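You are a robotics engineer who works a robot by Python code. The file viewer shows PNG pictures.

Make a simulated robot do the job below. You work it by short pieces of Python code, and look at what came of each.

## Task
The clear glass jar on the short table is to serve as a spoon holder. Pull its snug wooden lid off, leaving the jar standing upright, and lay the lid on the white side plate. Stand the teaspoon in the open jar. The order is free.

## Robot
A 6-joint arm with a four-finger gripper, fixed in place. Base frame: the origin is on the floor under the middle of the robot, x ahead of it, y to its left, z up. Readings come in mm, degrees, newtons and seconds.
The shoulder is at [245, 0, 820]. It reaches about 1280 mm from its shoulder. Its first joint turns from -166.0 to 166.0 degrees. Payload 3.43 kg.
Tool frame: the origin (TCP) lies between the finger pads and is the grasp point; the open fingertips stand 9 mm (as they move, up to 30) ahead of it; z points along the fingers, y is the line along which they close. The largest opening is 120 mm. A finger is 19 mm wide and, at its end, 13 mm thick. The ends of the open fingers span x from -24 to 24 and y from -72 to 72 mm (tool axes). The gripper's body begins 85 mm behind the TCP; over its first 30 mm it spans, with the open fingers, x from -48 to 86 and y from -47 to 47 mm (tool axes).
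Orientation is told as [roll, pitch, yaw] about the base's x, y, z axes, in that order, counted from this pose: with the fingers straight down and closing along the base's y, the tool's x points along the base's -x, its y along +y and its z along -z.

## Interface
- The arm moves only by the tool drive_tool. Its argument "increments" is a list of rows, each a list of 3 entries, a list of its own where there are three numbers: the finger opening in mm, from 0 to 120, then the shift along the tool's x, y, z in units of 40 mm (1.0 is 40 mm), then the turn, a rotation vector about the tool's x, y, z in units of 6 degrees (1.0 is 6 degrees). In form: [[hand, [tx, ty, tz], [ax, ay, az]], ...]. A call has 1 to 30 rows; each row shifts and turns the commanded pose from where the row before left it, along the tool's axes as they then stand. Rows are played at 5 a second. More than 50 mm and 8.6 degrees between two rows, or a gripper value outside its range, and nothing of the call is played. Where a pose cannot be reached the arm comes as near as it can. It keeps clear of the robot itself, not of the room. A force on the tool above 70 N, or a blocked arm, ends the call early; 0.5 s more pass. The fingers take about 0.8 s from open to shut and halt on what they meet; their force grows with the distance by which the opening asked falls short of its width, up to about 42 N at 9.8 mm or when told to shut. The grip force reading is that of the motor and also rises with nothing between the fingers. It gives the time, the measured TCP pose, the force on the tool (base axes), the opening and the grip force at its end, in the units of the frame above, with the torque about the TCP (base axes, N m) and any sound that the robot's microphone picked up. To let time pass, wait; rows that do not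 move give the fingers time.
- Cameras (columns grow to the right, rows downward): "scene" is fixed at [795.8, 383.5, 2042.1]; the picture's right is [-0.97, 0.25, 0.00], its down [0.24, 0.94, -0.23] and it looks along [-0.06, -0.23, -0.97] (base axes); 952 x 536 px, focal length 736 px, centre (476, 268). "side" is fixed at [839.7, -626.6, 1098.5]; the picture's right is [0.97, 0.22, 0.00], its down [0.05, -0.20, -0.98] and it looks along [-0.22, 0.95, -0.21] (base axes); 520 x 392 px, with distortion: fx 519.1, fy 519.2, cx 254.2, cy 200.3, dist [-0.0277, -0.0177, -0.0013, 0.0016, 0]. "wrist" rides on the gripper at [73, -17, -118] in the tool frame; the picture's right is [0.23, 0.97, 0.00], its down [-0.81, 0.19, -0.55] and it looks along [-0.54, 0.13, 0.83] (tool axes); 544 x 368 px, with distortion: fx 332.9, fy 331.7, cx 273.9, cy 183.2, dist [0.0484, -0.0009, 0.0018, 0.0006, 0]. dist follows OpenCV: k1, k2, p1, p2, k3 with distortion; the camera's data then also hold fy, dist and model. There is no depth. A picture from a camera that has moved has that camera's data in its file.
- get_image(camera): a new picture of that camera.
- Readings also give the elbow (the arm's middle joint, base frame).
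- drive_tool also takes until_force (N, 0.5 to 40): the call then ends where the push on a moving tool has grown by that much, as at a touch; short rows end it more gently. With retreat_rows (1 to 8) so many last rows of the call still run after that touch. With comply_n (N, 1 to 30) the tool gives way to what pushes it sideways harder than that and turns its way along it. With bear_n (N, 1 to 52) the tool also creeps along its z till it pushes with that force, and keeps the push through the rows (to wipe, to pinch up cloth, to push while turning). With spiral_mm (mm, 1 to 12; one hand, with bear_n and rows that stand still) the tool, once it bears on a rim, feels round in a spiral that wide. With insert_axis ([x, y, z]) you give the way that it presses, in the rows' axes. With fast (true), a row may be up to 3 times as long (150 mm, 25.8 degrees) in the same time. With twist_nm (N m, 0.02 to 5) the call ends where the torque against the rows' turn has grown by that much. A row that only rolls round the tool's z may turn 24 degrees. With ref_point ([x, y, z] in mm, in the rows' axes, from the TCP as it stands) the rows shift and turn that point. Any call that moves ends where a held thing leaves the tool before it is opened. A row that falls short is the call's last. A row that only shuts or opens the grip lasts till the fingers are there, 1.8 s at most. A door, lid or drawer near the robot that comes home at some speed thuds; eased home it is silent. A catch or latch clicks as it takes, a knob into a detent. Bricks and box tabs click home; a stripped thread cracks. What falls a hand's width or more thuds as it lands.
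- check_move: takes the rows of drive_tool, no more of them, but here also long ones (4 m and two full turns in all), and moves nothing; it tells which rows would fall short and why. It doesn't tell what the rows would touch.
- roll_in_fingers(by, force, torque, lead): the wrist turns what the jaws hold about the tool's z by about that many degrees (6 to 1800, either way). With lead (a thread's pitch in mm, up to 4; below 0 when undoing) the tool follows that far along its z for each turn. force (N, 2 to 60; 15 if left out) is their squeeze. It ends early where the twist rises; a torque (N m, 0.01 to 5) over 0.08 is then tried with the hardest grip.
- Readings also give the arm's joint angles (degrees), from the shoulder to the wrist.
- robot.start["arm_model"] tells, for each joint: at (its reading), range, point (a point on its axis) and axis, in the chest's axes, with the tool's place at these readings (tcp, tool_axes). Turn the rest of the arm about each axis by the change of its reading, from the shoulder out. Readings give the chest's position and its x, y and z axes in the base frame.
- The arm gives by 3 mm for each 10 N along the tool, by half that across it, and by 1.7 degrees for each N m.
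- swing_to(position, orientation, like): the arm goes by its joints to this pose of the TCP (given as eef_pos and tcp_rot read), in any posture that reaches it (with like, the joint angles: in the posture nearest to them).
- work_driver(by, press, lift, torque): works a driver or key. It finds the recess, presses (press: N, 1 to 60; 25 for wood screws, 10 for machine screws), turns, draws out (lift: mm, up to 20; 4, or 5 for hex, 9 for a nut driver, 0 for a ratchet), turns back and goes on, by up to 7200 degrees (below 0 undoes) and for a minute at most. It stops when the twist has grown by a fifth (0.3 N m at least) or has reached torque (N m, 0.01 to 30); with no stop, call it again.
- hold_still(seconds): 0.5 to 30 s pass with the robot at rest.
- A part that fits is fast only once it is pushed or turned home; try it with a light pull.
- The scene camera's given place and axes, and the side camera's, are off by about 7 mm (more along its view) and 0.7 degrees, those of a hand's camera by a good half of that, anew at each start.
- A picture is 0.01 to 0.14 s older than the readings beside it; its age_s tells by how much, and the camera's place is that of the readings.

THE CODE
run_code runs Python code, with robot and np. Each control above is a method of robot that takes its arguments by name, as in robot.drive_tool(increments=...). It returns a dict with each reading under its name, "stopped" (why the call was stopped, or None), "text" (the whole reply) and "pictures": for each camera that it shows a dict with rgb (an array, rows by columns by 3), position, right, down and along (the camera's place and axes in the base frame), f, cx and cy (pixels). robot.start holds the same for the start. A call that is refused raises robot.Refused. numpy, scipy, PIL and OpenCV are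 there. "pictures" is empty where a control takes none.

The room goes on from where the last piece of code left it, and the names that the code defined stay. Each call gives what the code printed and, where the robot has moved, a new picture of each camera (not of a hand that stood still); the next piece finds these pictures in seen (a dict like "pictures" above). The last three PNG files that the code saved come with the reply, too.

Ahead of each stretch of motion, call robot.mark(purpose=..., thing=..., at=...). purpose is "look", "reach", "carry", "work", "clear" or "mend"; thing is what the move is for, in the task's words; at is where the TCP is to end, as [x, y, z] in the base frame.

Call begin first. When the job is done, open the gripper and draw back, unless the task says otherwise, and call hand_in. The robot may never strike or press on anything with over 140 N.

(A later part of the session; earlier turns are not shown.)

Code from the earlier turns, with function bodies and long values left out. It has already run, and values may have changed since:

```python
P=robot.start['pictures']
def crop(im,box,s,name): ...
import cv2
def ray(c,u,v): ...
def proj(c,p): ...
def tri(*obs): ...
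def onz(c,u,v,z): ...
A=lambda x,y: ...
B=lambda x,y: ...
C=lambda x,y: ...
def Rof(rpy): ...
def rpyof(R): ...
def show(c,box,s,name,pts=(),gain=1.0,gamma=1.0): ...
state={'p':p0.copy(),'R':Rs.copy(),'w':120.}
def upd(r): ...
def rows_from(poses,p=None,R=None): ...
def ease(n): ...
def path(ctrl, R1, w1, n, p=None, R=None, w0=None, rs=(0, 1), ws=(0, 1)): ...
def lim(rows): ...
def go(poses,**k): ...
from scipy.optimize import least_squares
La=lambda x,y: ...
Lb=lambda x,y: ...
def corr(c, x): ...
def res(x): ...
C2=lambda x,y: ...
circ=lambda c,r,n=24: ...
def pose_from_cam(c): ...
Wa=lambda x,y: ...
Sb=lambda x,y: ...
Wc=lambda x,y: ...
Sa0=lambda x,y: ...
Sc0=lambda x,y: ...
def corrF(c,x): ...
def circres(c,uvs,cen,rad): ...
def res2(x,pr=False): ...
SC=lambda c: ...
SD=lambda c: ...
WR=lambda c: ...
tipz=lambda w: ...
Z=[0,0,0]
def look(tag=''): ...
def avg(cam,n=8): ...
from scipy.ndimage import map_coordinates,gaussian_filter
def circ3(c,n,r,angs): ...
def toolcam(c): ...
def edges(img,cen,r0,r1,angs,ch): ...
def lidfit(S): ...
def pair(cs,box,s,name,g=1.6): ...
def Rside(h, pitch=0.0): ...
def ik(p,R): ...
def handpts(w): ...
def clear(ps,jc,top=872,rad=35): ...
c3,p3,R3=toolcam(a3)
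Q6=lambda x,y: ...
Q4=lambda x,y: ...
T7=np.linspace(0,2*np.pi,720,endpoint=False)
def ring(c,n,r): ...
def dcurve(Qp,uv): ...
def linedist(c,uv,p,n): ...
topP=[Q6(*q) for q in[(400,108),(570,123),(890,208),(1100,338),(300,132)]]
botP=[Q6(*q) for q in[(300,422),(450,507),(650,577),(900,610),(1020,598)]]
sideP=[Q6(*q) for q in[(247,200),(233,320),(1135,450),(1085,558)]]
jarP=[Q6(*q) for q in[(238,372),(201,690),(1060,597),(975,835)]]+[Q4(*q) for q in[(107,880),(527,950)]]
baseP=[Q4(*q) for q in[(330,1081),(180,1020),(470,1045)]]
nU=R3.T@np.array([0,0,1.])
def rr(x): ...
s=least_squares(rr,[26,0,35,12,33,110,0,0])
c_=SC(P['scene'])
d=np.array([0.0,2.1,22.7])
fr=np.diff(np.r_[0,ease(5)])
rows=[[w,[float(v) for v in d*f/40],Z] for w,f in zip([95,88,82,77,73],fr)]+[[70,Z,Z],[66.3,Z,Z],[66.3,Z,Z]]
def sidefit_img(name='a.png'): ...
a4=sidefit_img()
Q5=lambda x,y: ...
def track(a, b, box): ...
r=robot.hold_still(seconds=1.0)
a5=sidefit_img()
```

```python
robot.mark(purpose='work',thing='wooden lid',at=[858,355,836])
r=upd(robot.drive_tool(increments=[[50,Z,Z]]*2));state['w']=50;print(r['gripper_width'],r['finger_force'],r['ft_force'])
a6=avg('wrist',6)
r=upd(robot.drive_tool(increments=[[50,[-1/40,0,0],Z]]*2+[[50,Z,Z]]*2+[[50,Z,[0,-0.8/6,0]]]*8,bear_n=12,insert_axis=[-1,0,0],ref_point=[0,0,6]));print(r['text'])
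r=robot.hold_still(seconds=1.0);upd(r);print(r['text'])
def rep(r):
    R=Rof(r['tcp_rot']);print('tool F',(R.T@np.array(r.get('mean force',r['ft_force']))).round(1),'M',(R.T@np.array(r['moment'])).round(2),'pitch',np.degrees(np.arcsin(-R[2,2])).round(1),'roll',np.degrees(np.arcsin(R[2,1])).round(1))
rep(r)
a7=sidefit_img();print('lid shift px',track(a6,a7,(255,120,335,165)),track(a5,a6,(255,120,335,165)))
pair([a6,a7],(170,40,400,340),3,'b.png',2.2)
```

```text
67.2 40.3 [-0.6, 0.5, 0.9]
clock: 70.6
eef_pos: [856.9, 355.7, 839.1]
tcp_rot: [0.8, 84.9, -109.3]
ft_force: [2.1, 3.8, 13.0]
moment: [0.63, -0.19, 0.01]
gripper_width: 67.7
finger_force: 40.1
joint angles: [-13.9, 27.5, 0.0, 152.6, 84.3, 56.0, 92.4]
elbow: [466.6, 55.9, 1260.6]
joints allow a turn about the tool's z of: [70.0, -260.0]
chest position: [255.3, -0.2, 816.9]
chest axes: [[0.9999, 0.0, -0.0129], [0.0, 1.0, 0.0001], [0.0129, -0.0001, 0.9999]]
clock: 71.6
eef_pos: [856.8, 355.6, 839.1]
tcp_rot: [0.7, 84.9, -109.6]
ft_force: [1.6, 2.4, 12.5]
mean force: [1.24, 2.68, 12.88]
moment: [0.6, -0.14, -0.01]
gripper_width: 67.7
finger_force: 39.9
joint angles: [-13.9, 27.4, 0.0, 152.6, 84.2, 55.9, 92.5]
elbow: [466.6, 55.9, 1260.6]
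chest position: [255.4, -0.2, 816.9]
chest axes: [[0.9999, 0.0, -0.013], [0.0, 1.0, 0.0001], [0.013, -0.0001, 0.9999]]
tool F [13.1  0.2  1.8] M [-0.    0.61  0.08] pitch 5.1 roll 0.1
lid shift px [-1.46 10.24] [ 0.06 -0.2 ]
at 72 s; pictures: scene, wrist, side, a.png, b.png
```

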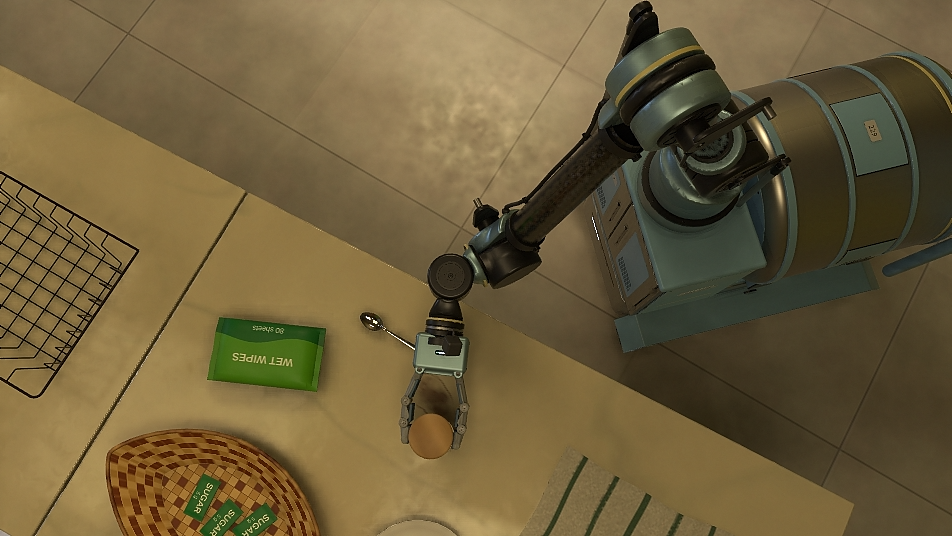

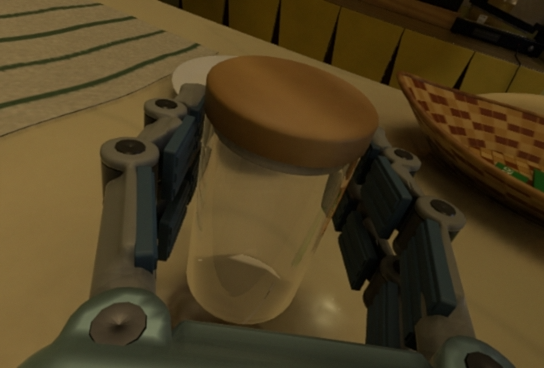

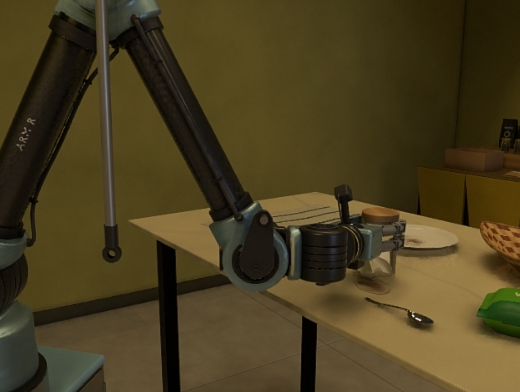

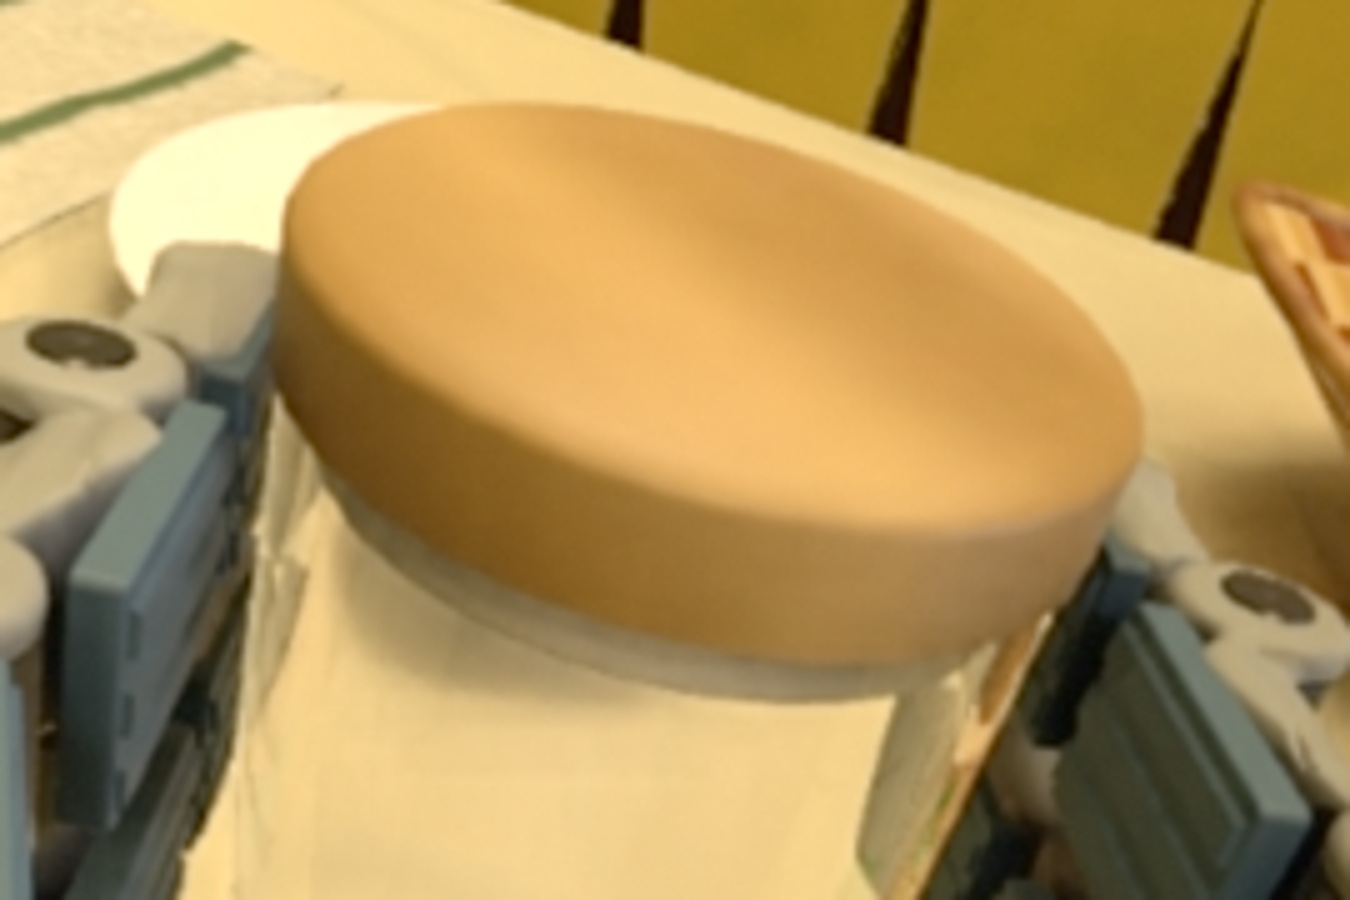

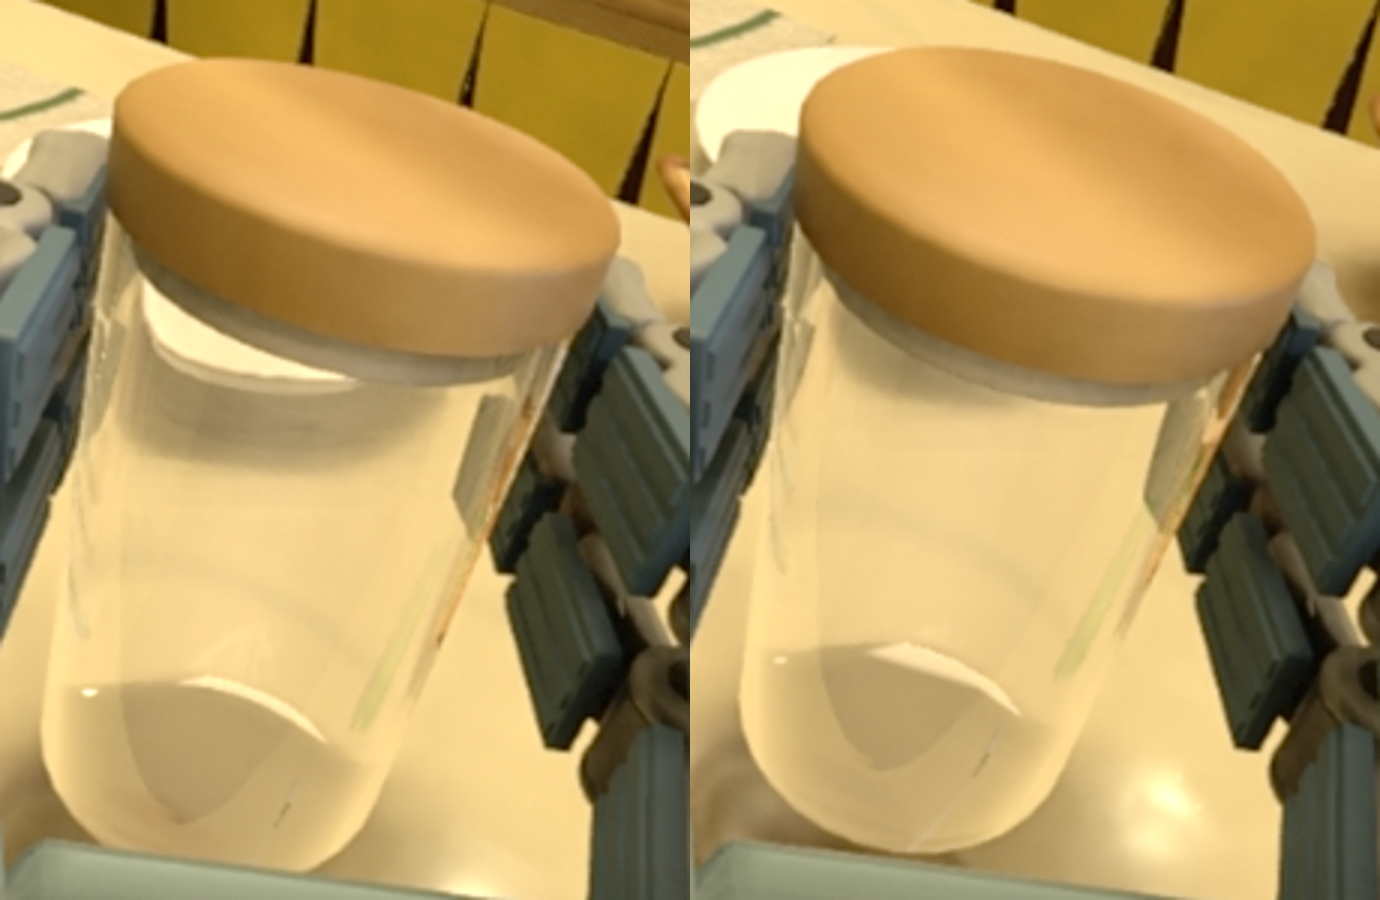

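```python
def refine(img,curve,idx,sign=0,half=4,chan=None):
    # search across a projected curve for the strongest edge
    g=gaussian_filter(img,(0.6,0.6,0));out=[]
    for i in idx:
        t=curve[(i+1)%len(curve)]-curve[i-1];t/=np.linalg.norm(t);n=np.array([t[1],-t[0]])
        s=np.arange(-half,half,.05);u=curve[i,0]+s*n[0];v=curve[i,1]+s*n[1]
        c=np.stack([map_coordinates(g[...,k],[v,u],order=3) for k in range(3)],1)
        f=np.log(c+3);d=np.linalg.norm(np.gradient(f,axis=0),axis=1);j=np.argmax(d);out.append((u[j],v[j]))
    return np.array(out)
def sidefit(a,x0,name=None):
    c,p,R=toolcam(a);img=a['rgb'].astype(float);x=np.array(x0,float);RL=34.4
    far=np.arange(720);
    for half in(5,2.5):
        n=np.array([1,x[3],x[4]]);n/=np.linalg.norm(n)
        top3=ring(x[:3]+n*12,n,RL-.7);bot3=ring(x[:3],n,RL)
        it=[i for i in range(0,720,8) if top3[i,2]-x[2]>10];ib=[i for i in range(0,720,8) if bot3[i,2]-x[2]<-18]
        Et=refine(img,proj(c,top3),it,half=half);Eb=refine(img,proj(c,bot3),ib,half=min(half,3))
        def rr(x):
            n=np.array([1,x[3],x[4]]);n/=np.linalg.norm(n);A_=proj(c,ring(x[:3]+n*12,n,RL-.7));B_=proj(c,ring(x[:3],n,RL))
            return np.r_[[dcurve(A_,uv) for uv in Et],[dcurve(B_,uv) for uv in Eb]]
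        s=least_squares(rr,x,loss='soft_l1',f_scale=.3);x=s.x
    n=np.array([1,x[3],x[4]]);n/=np.linalg.norm(n)
    print('lid bottom',x[:3].round(2),'tilt y,z',np.degrees(x[3:]).round(2),'err',np.abs(s.fun).mean().round(2),'world n',np.degrees(R@n)[:2].round(1),'world',(p+R@x[:3]).round(1))
    if name: show(c,(170,35,400,340),4,name,list(ring(x[:3],n,RL)[::20])+list(ring(x[:3]+12*n,n,RL-.7)[::20])+list(ring(x[:3]-108.6*n,n,32.5)[::20]),2.2,.7)
    return x
x4=sidefit(a4,[26.4,0,13.5,0,0]);x6=sidefit(a6,[24,0,13.5,0,0],'a.png');x7=sidefit(a7,[24,0,11.5,0,-.08],'b.png')
```

```text
lid bottom [27.25  0.26 12.41] tilt y,z [ 0.19 -0.11] err 0.58 world n [-0.  -0.1] world [861.  367.9 865. ]
lid bottom [24.06  0.06 13.36] tilt y,z [0.11 0.11] err 0.62 world n [-0.  -0.2] world [861.4 368.3 863.4]
lid bottom [23.46  0.66 12.85] tilt y,z [ 0.3 -5.3] err 0.5 world n [ 0.1 -0.4] world [861.  371.5 861.8]
at 72 s; pictures: a.png, b.png
```

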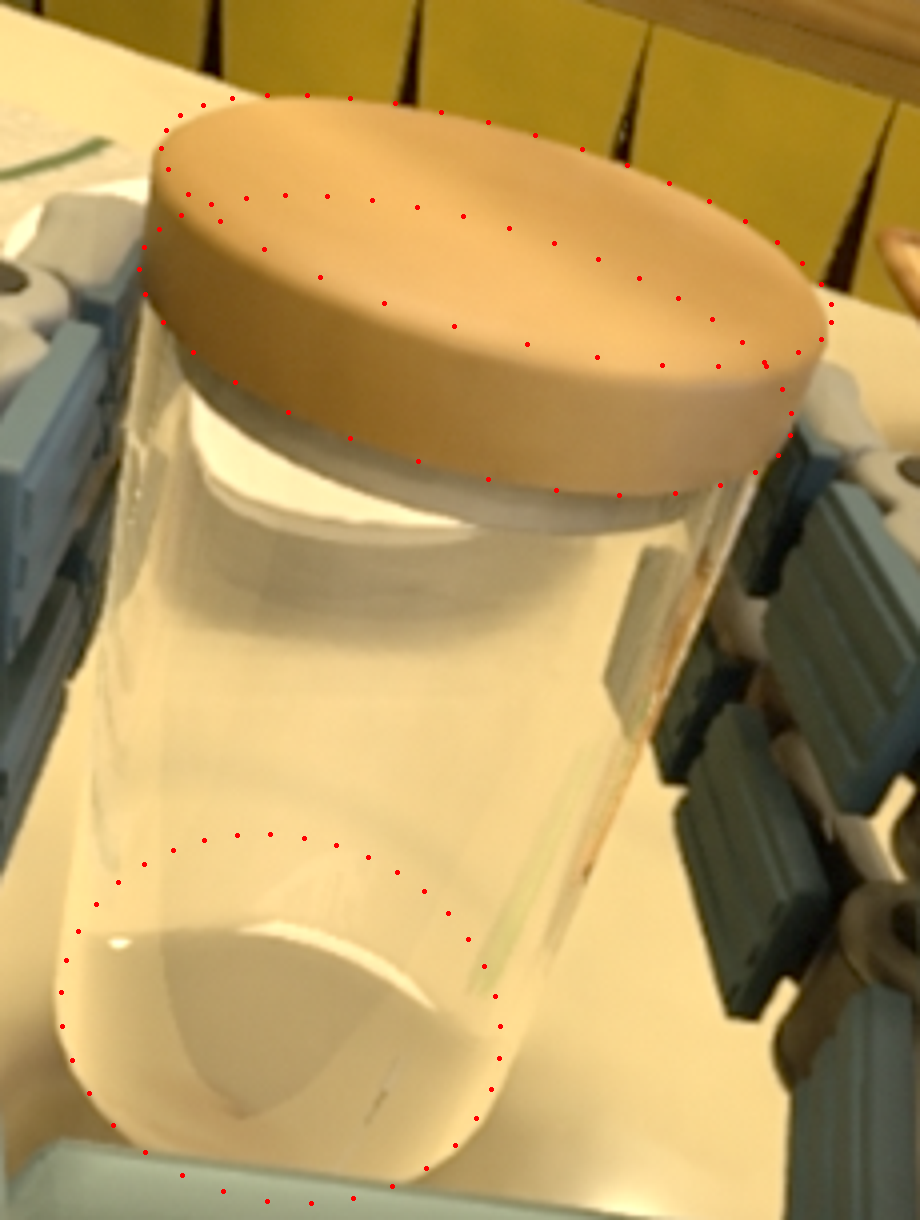

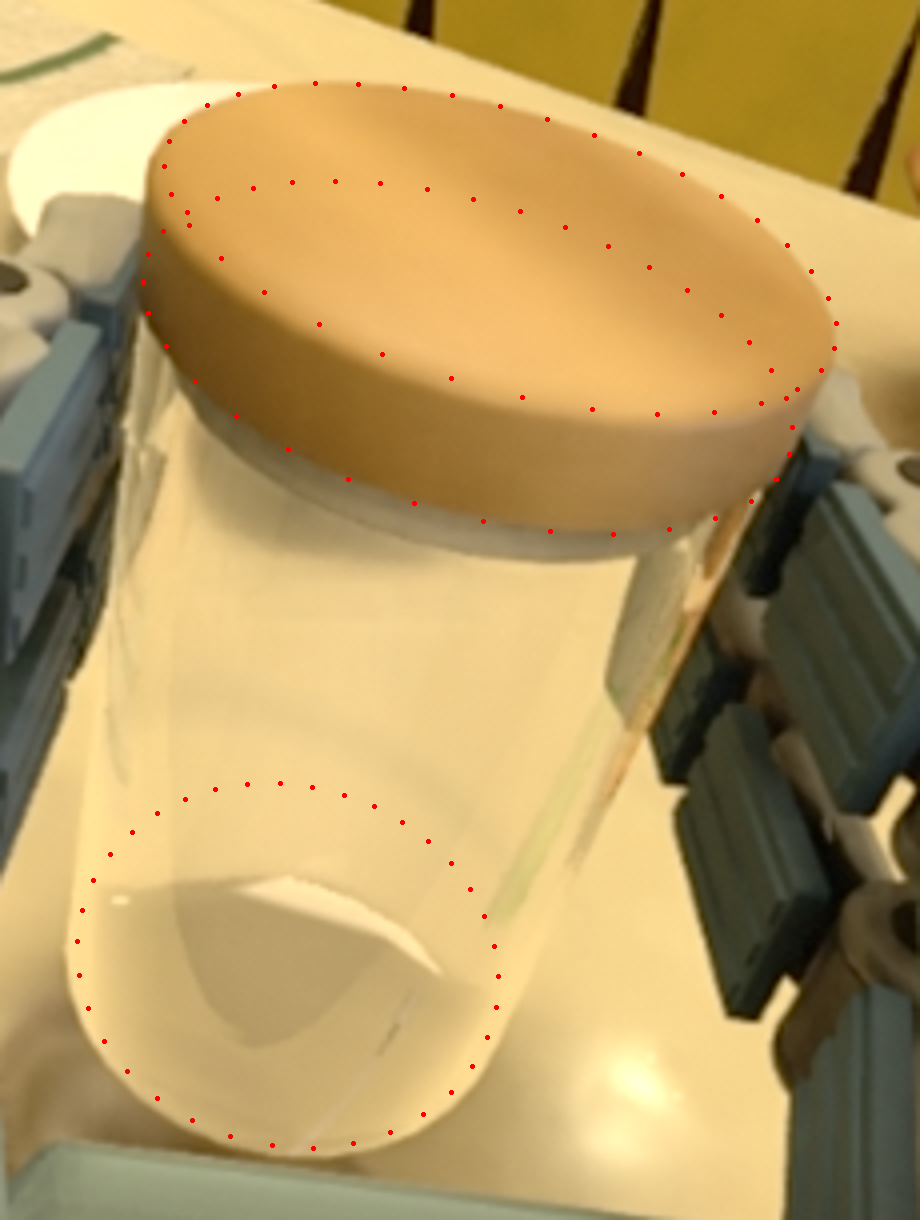

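```python
robot.mark(purpose='work',thing='wooden lid',at=[858,355,839])
r=upd(robot.drive_tool(increments=[[50,[0.5/40,0,0],Z]]+[[50,Z,Z]]+[[50,Z,[0,-0.7/6,0]]]*7,bear_n=7.5,insert_axis=[-1,0,0.1],ref_point=[0,0,7]));print(r['text']);rep(r)
r=robot.hold_still(seconds=1.0);upd(r);print(r['text']);rep(r)
a8=sidefit_img();x8=sidefit(a8,[23.5,0.5,11,0,-.15],'b.png')
```

```text
clock: 73.7
eef_pos: [856.9, 355.4, 840.3]
tcp_rot: [0.5, 80.2, -109.7]
ft_force: [0.8, 2.2, 7.2]
moment: [0.61, -0.16, 0.05]
gripper_width: 67.7
finger_force: 40.3
joint angles: [-14.2, 25.0, 0.0, 149.4, 78.4, 56.2, 95.7]
elbow: [447.0, 48.1, 1271.4]
joints allow a turn about the tool's z of: [70.0, -270.0]
chest position: [255.4, -0.2, 816.9]
chest axes: [[0.9999, 0.0, -0.0131], [0.0, 1.0, 0.0], [0.0131, 0.0, 0.9999]]
tool F [7.5 0.  1.1] M [0.06 0.63 0.05] pitch 9.8 roll 0.1
clock: 74.7
eef_pos: [856.9, 355.2, 840.3]
tcp_rot: [0.3, 80.0, -109.8]
ft_force: [0.9, 1.4, 8.1]
mean force: [0.43, 2.55, 7.87]
moment: [0.59, -0.17, 0.02]
gripper_width: 67.7
finger_force: 40.3
joint angles: [-14.2, 24.9, 0.0, 149.4, 78.3, 56.1, 95.8]
elbow: [447.0, 48.1, 1271.4]
chest position: [255.5, -0.2, 816.9]
chest axes: [[0.9999, 0.0, -0.0131], [0.0, 1.0, 0.0], [0.0131, 0.0, 0.9999]]
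tool F [ 8.2 -0.5  1.1] M [0.03 0.61 0.04] pitch 10.0 roll 0.1
lid bottom [23.5   0.45 10.82] tilt y,z [ 0.02 -9.65] err 0.31 world n [-0.   0.2] world [861.7 371.  862.1]
at 75 s; pictures: scene, wrist, side, a.png, b.png
```

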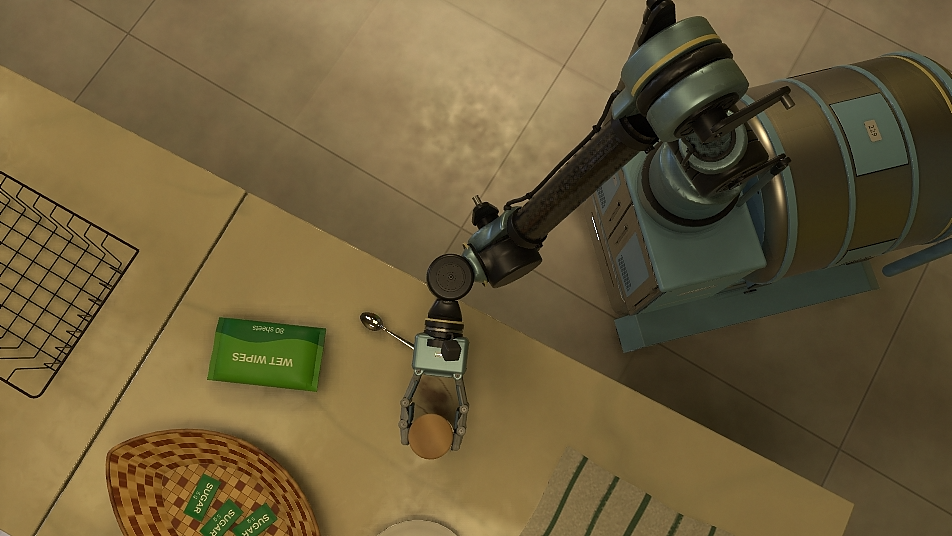

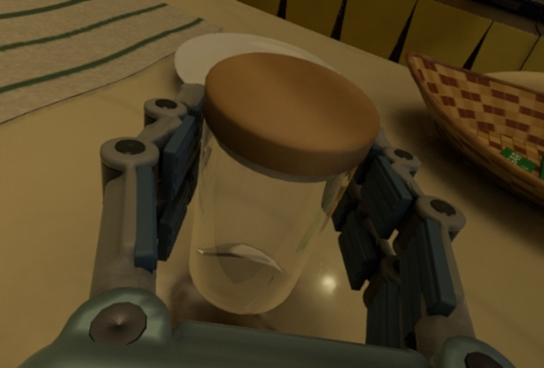

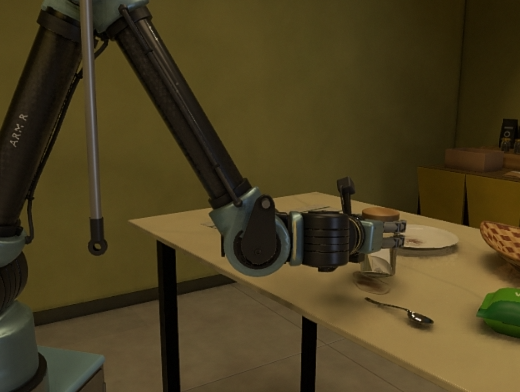

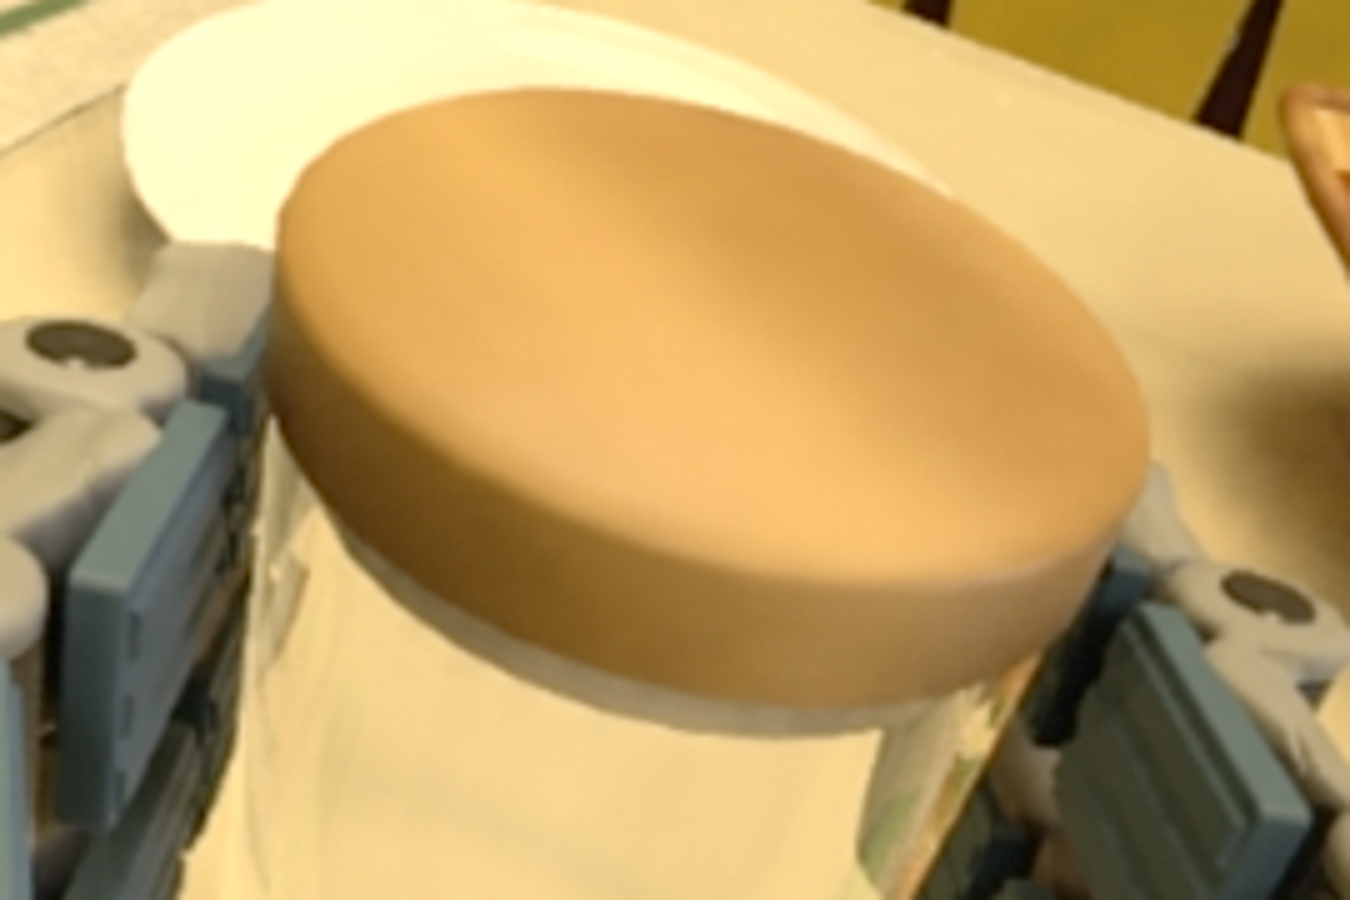

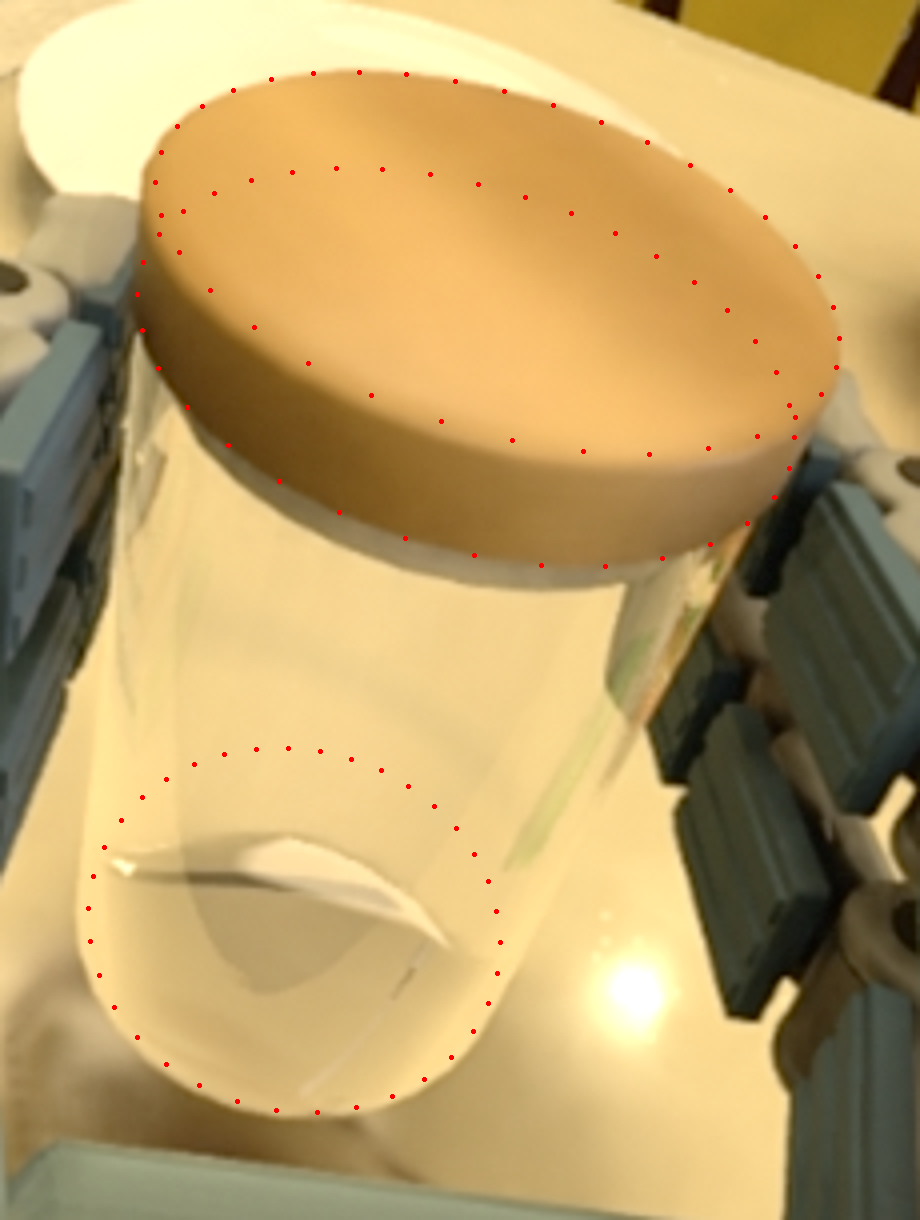

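```python
nE=np.array([0.658,0.753,0]);nE/=np.linalg.norm(nE);tE=np.array([nE[1],-nE[0],0])
# table edge from the scene picture
im=P['scene']['rgb'].astype(float);c_=SC(P['scene']);E=[]
for u in range(260,600,12):
    v0=193+(u-247)*(503-193)/(853-247);vs=np.arange(v0-6,v0+6,.1)
    s=map_coordinates(gaussian_filter(im[...,0]-im[...,2],.6),[vs,np.full_like(vs,u)],order=3);E.append(onz(c_,u,vs[np.argmax(np.gradient(s))],750))
E=np.array(E);m=E.mean(0);dd=np.linalg.svd(E-m)[2][0];dd*=np.sign(dd[0]);tE=dd;nE=np.array([-dd[1],dd[0],0]);print(m,nE,np.degrees(np.arctan2(nE[1],nE[0])),((E-m)@nE).round(1))
E0=m+tE*((np.array([950,-15,750])-m)@tE);print(E0)
HE=np.degrees(np.arctan2(nE[1],nE[0]))
Rh=Rside(HE,19)
hookT=np.array([28.5,0.3,10])+35*np.array([np.sin(np.radians(11)),0,np.cos(np.radians(11))])
ph=E0+np.array([0,0,1.5+9])-nE*9-Rh@hookT;print(ph,ik(ph,Rh),ik(ph-[0,0,20],Rh))
pc=state['p'].copy();Rc=Rside(70,11)
ps=path([pc+[0,0,70],(pc+ph)/2*[1,1,0]+[0,0,890],ph-nE*60+[0,0,185],ph-nE*25+[0,0,90],ph],Rh,50,24,p=pc,R=Rc,rs=(0.1,0.85))
rows=rows_from(ps,pc,Rc);print(lim(rows))
nJ=np.array([np.cos(np.radians(11)),0,-np.sin(np.radians(11))])
J=np.vstack([ring(np.array([28.5,0,10])-nJ*h,nJ,34)[::30] for h in(0,30,60,90,110)])
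for q,Q,w in ps:
    W=J@Q.T+q;dn=(W-E0)@nE;dz=W[:,2]-751
    d=np.where((dn<0)&(dz>0),np.hypot(dn,dz),np.maximum(-dn,dz));print(q.round(),round(d.min()),ik(q,Q)[0])
```

```text
[813.43103448 102.9137931  750.        ] [0.66098197 0.75040179 0.        ] 48.625193880083174 [ 0.2  0.3  0.2  0.2 -0.5 -0.   0.5 -0.3  0.4 -0.6  0.2 -0.1 -0.2  0.3
 -0.5 -0.3 -0.2 -0.1 -0.3 -0.4  0.1  0.3 -0.1  0.4  0.1  0.1  0.1 -0.1
  0.3]
[948.81888985 -16.34089463 750.        ]
[907.35294931 -62.96261424 741.67946067] (array([ 25.,  35., 157.,  70.,  74.,  96.]), array([ 755., -235.,  821.])) (array([ 25.,  38., 159.,  70.,  74.,  96.]), array([ 755., -235.,  801.]))
(np.float64(31.4), np.float64(1.7))
[857. 354. 850.] 15 [-14.  25. 148.  77.  57.  97.]
[858. 346. 860.] 25 [-13.  24. 147.  77.  58.  97.]
[859. 334. 869.] 34 [-12.  23. 145.  77.  59.  97.]
[860. 317. 876.] 41 [-10.  22. 145.  77.  61.  96.]
[862. 297. 881.] 46 [ -8.  21. 144.  77.  62.  96.]
[864. 274. 886.] 50 [ -6.  19. 143.  77.  63.  96.]
[865. 248. 889.] 53 [ -3.  18. 143.  76.  64.  96.]
[867. 221. 891.] 55 [ -1.  18. 142.  76.  65.  96.]
[869. 192. 893.] 56 [  2.  17. 142.  75.  66.  96.]
[870. 162. 894.] 56 [  5.  16. 141.  75.  68.  96.]
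[872. 131. 894.] 56 [  8.  16. 141.  74.  69.  96.]
[873.  99. 892.] 54 [ 11.  16. 141.  74.  71.  96.]
[875.  68. 890.] 51 [ 14.  16. 141.  73.  72.  96.]
[877.  38. 886.] 46 [ 17.  17. 141.  73.  73.  95.]
[879.   8. 879.] 39 [ 20.  18. 141.  72.  75.  95.]
[881. -19. 870.] 31 [ 22.  19. 142.  72.  75.  95.]
[884. -43. 856.] 29 [ 24.  21. 143.  71.  76.  95.]
[888. -60. 838.] 35 [ 26.  23. 145.  71.  76.  95.]
[893. -69. 817.] 37 [ 26.  26. 148.  70.  75.  95.]
[897. -71. 796.] 32 [ 26.  28. 150.  70.  75.  95.]
[900. -70. 778.] 28 [ 26.  31. 152.  70.  75.  95.]
[903. -67. 763.] 20 [ 25.  32. 154.  70.  75.  95.]
[906. -65. 751.] 17 [ 25.  34. 156.  70.  75.  95.]
[907. -63. 742.] 14 [ 25.  35. 157.  70.  74.  96.]
at 75 s; pictures: none, as the robot has not moved
```

```python
dn=state['R'].T@np.array([0,0,-1.])
robot.mark(purpose='mend',thing='glass jar',at=[857,355,835])
r=upd(robot.drive_tool(increments=[[73,Z,Z],[73,list(map(float,dn*1.5/40)),Z],[73,list(map(float,dn*1.5/40)),Z],[73,Z,Z],[50,Z,Z],[50,Z,Z]]));print(r['text']);rep(r)
a9=sidefit_img();x9=sidefit(a9,[27.5,0,9.5,0,-.19],'b.png')
```

```text
clock: 76.9
eef_pos: [858.6, 354.9, 833.6]
tcp_rot: [0.2, 78.9, -109.8]
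ft_force: [-0.4, -0.4, 1.1]
mean force: [-0.28, -0.17, 0.9]
moment: [-0.01, -0.02, 0.05]
gripper_width: 67.7
finger_force: 42.0
joint angles: [-14.2, 25.0, 0.0, 149.4, 77.0, 56.2, 96.6]
elbow: [445.4, 51.0, 1271.1]
joints allow a turn about the tool's z of: [70.0, -270.0]
chest position: [255.6, -0.1, 816.9]
chest axes: [[0.9999, 0.0, -0.0133], [0.0, 1.0, 0.0], [0.0133, 0.0, 0.9999]]
tool F [ 0.8 -0.2 -0.4] M [ 0.04 -0.   -0.03] pitch 11.1 roll 0.0
lid bottom [28.79  0.54  8.41] tilt y,z [  0.14 -10.96] err 0.37 world n [ 0.1 -0. ] world [862.9 369.  861.3]
at 77 s; pictures: scene, wrist, side, a.png, b.png
```

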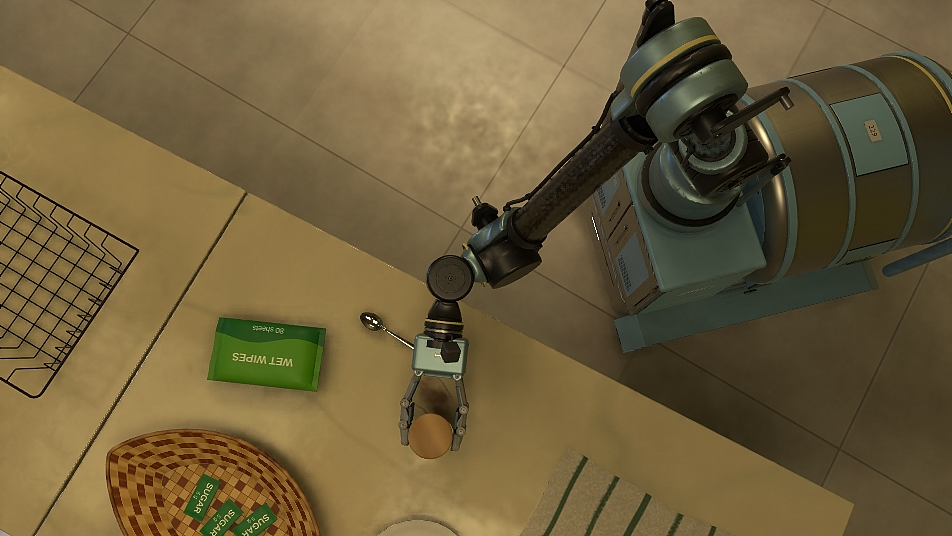

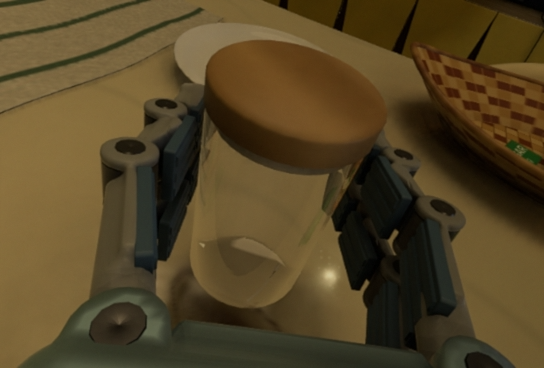

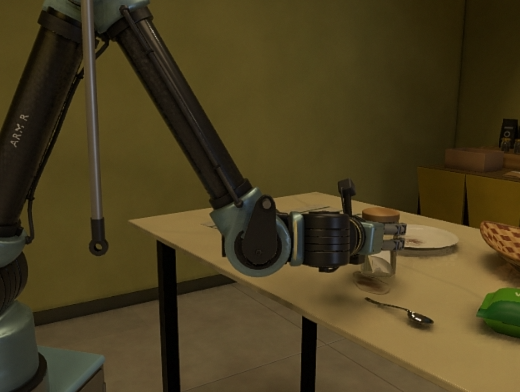

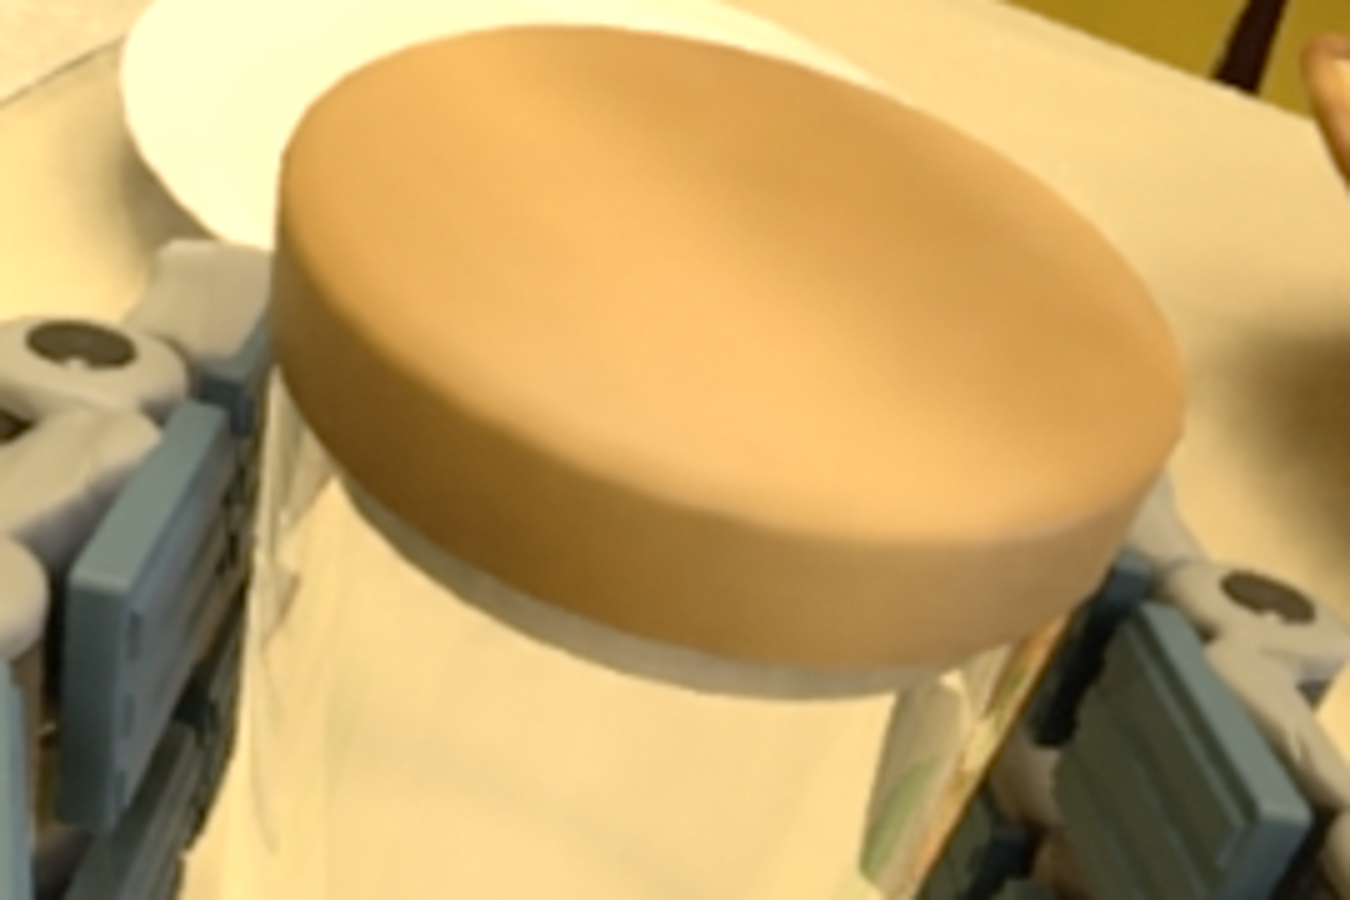

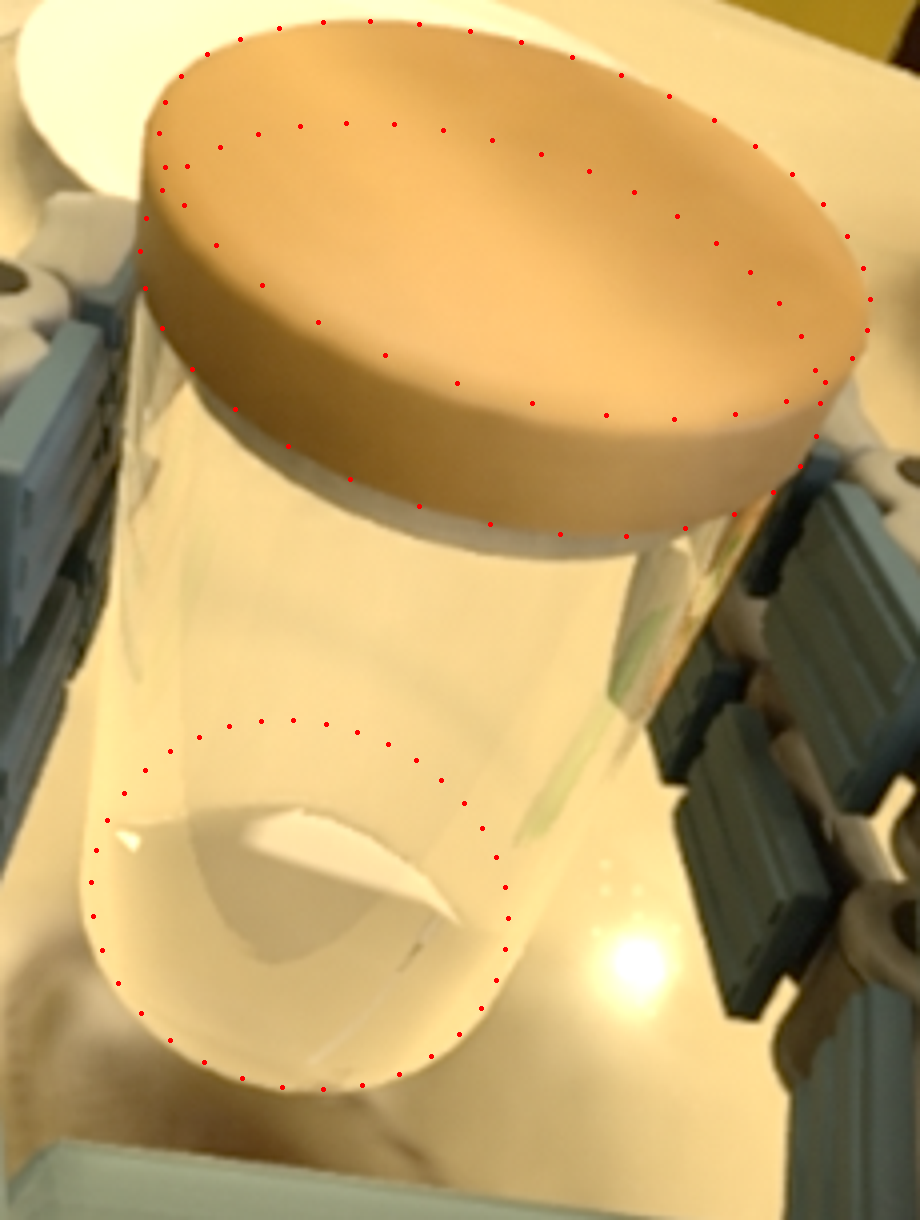

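```python
upv=state['R'].T@np.array([0,0,1.])
robot.mark(purpose='work',thing='wooden lid',at=[858,355,842])
r=upd(robot.drive_tool(increments=[[67.7,Z,Z]]*2+[[67.7,list(map(float,upv*1.7/40)),Z]]*5));state['w']=67.7;print(r['text'])
r=robot.hold_still(seconds=1.5);upd(r);print(r['text']);rep(r)
a10=sidefit_img();x10=sidefit(a10,[24.5,0,9.5,0,-.19],'b.png')
```

```text
clock: 78.7
eef_pos: [857.5, 356.2, 842.7]
tcp_rot: [-0.1, 78.9, -110.3]
ft_force: [0.3, 0.1, -2.7]
moment: [-0.05, -0.01, -0.02]
gripper_width: 67.9
finger_force: 0.1
joint angles: [-14.2, 24.0, 0.0, 148.1, 76.9, 56.2, 96.7]
elbow: [442.1, 51.0, 1272.5]
joints allow a turn about the tool's z of: [70.0, -270.0]
chest position: [255.7, -0.1, 816.8]
chest axes: [[0.9999, 0.0, -0.0134], [0.0, 1.0, -0.0001], [0.0134, 0.0001, 0.9999]]
clock: 80.2
eef_pos: [857.5, 356.2, 842.6]
tcp_rot: [-0.1, 78.9, -110.2]
ft_force: [0.2, 1.0, -2.6]
mean force: [-0.1, 0.03, -2.98]
moment: [-0.02, 0.01, 0.04]
gripper_width: 67.9
finger_force: 0.4
joint angles: [-14.2, 24.0, 0.0, 148.1, 76.9, 56.2, 96.7]
elbow: [442.1, 51.0, 1272.5]
chest position: [255.7, -0.1, 816.8]
chest axes: [[0.9999, 0.0, -0.0134], [0.0, 1.0, -0.0001], [0.0134, 0.0001, 0.9999]]
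tool F [-2.9 -0.1  0.6] M [ 0.04 -0.02 -0.01] pitch 11.1 roll -0.0
lid bottom [23.33  0.47 10.33] tilt y,z [-0.03 -7.24] err 0.28 world n [1.3 3.6] world [862.9 370.6 864.3]
at 80 s; pictures: scene, wrist, side, a.png, b.png
```

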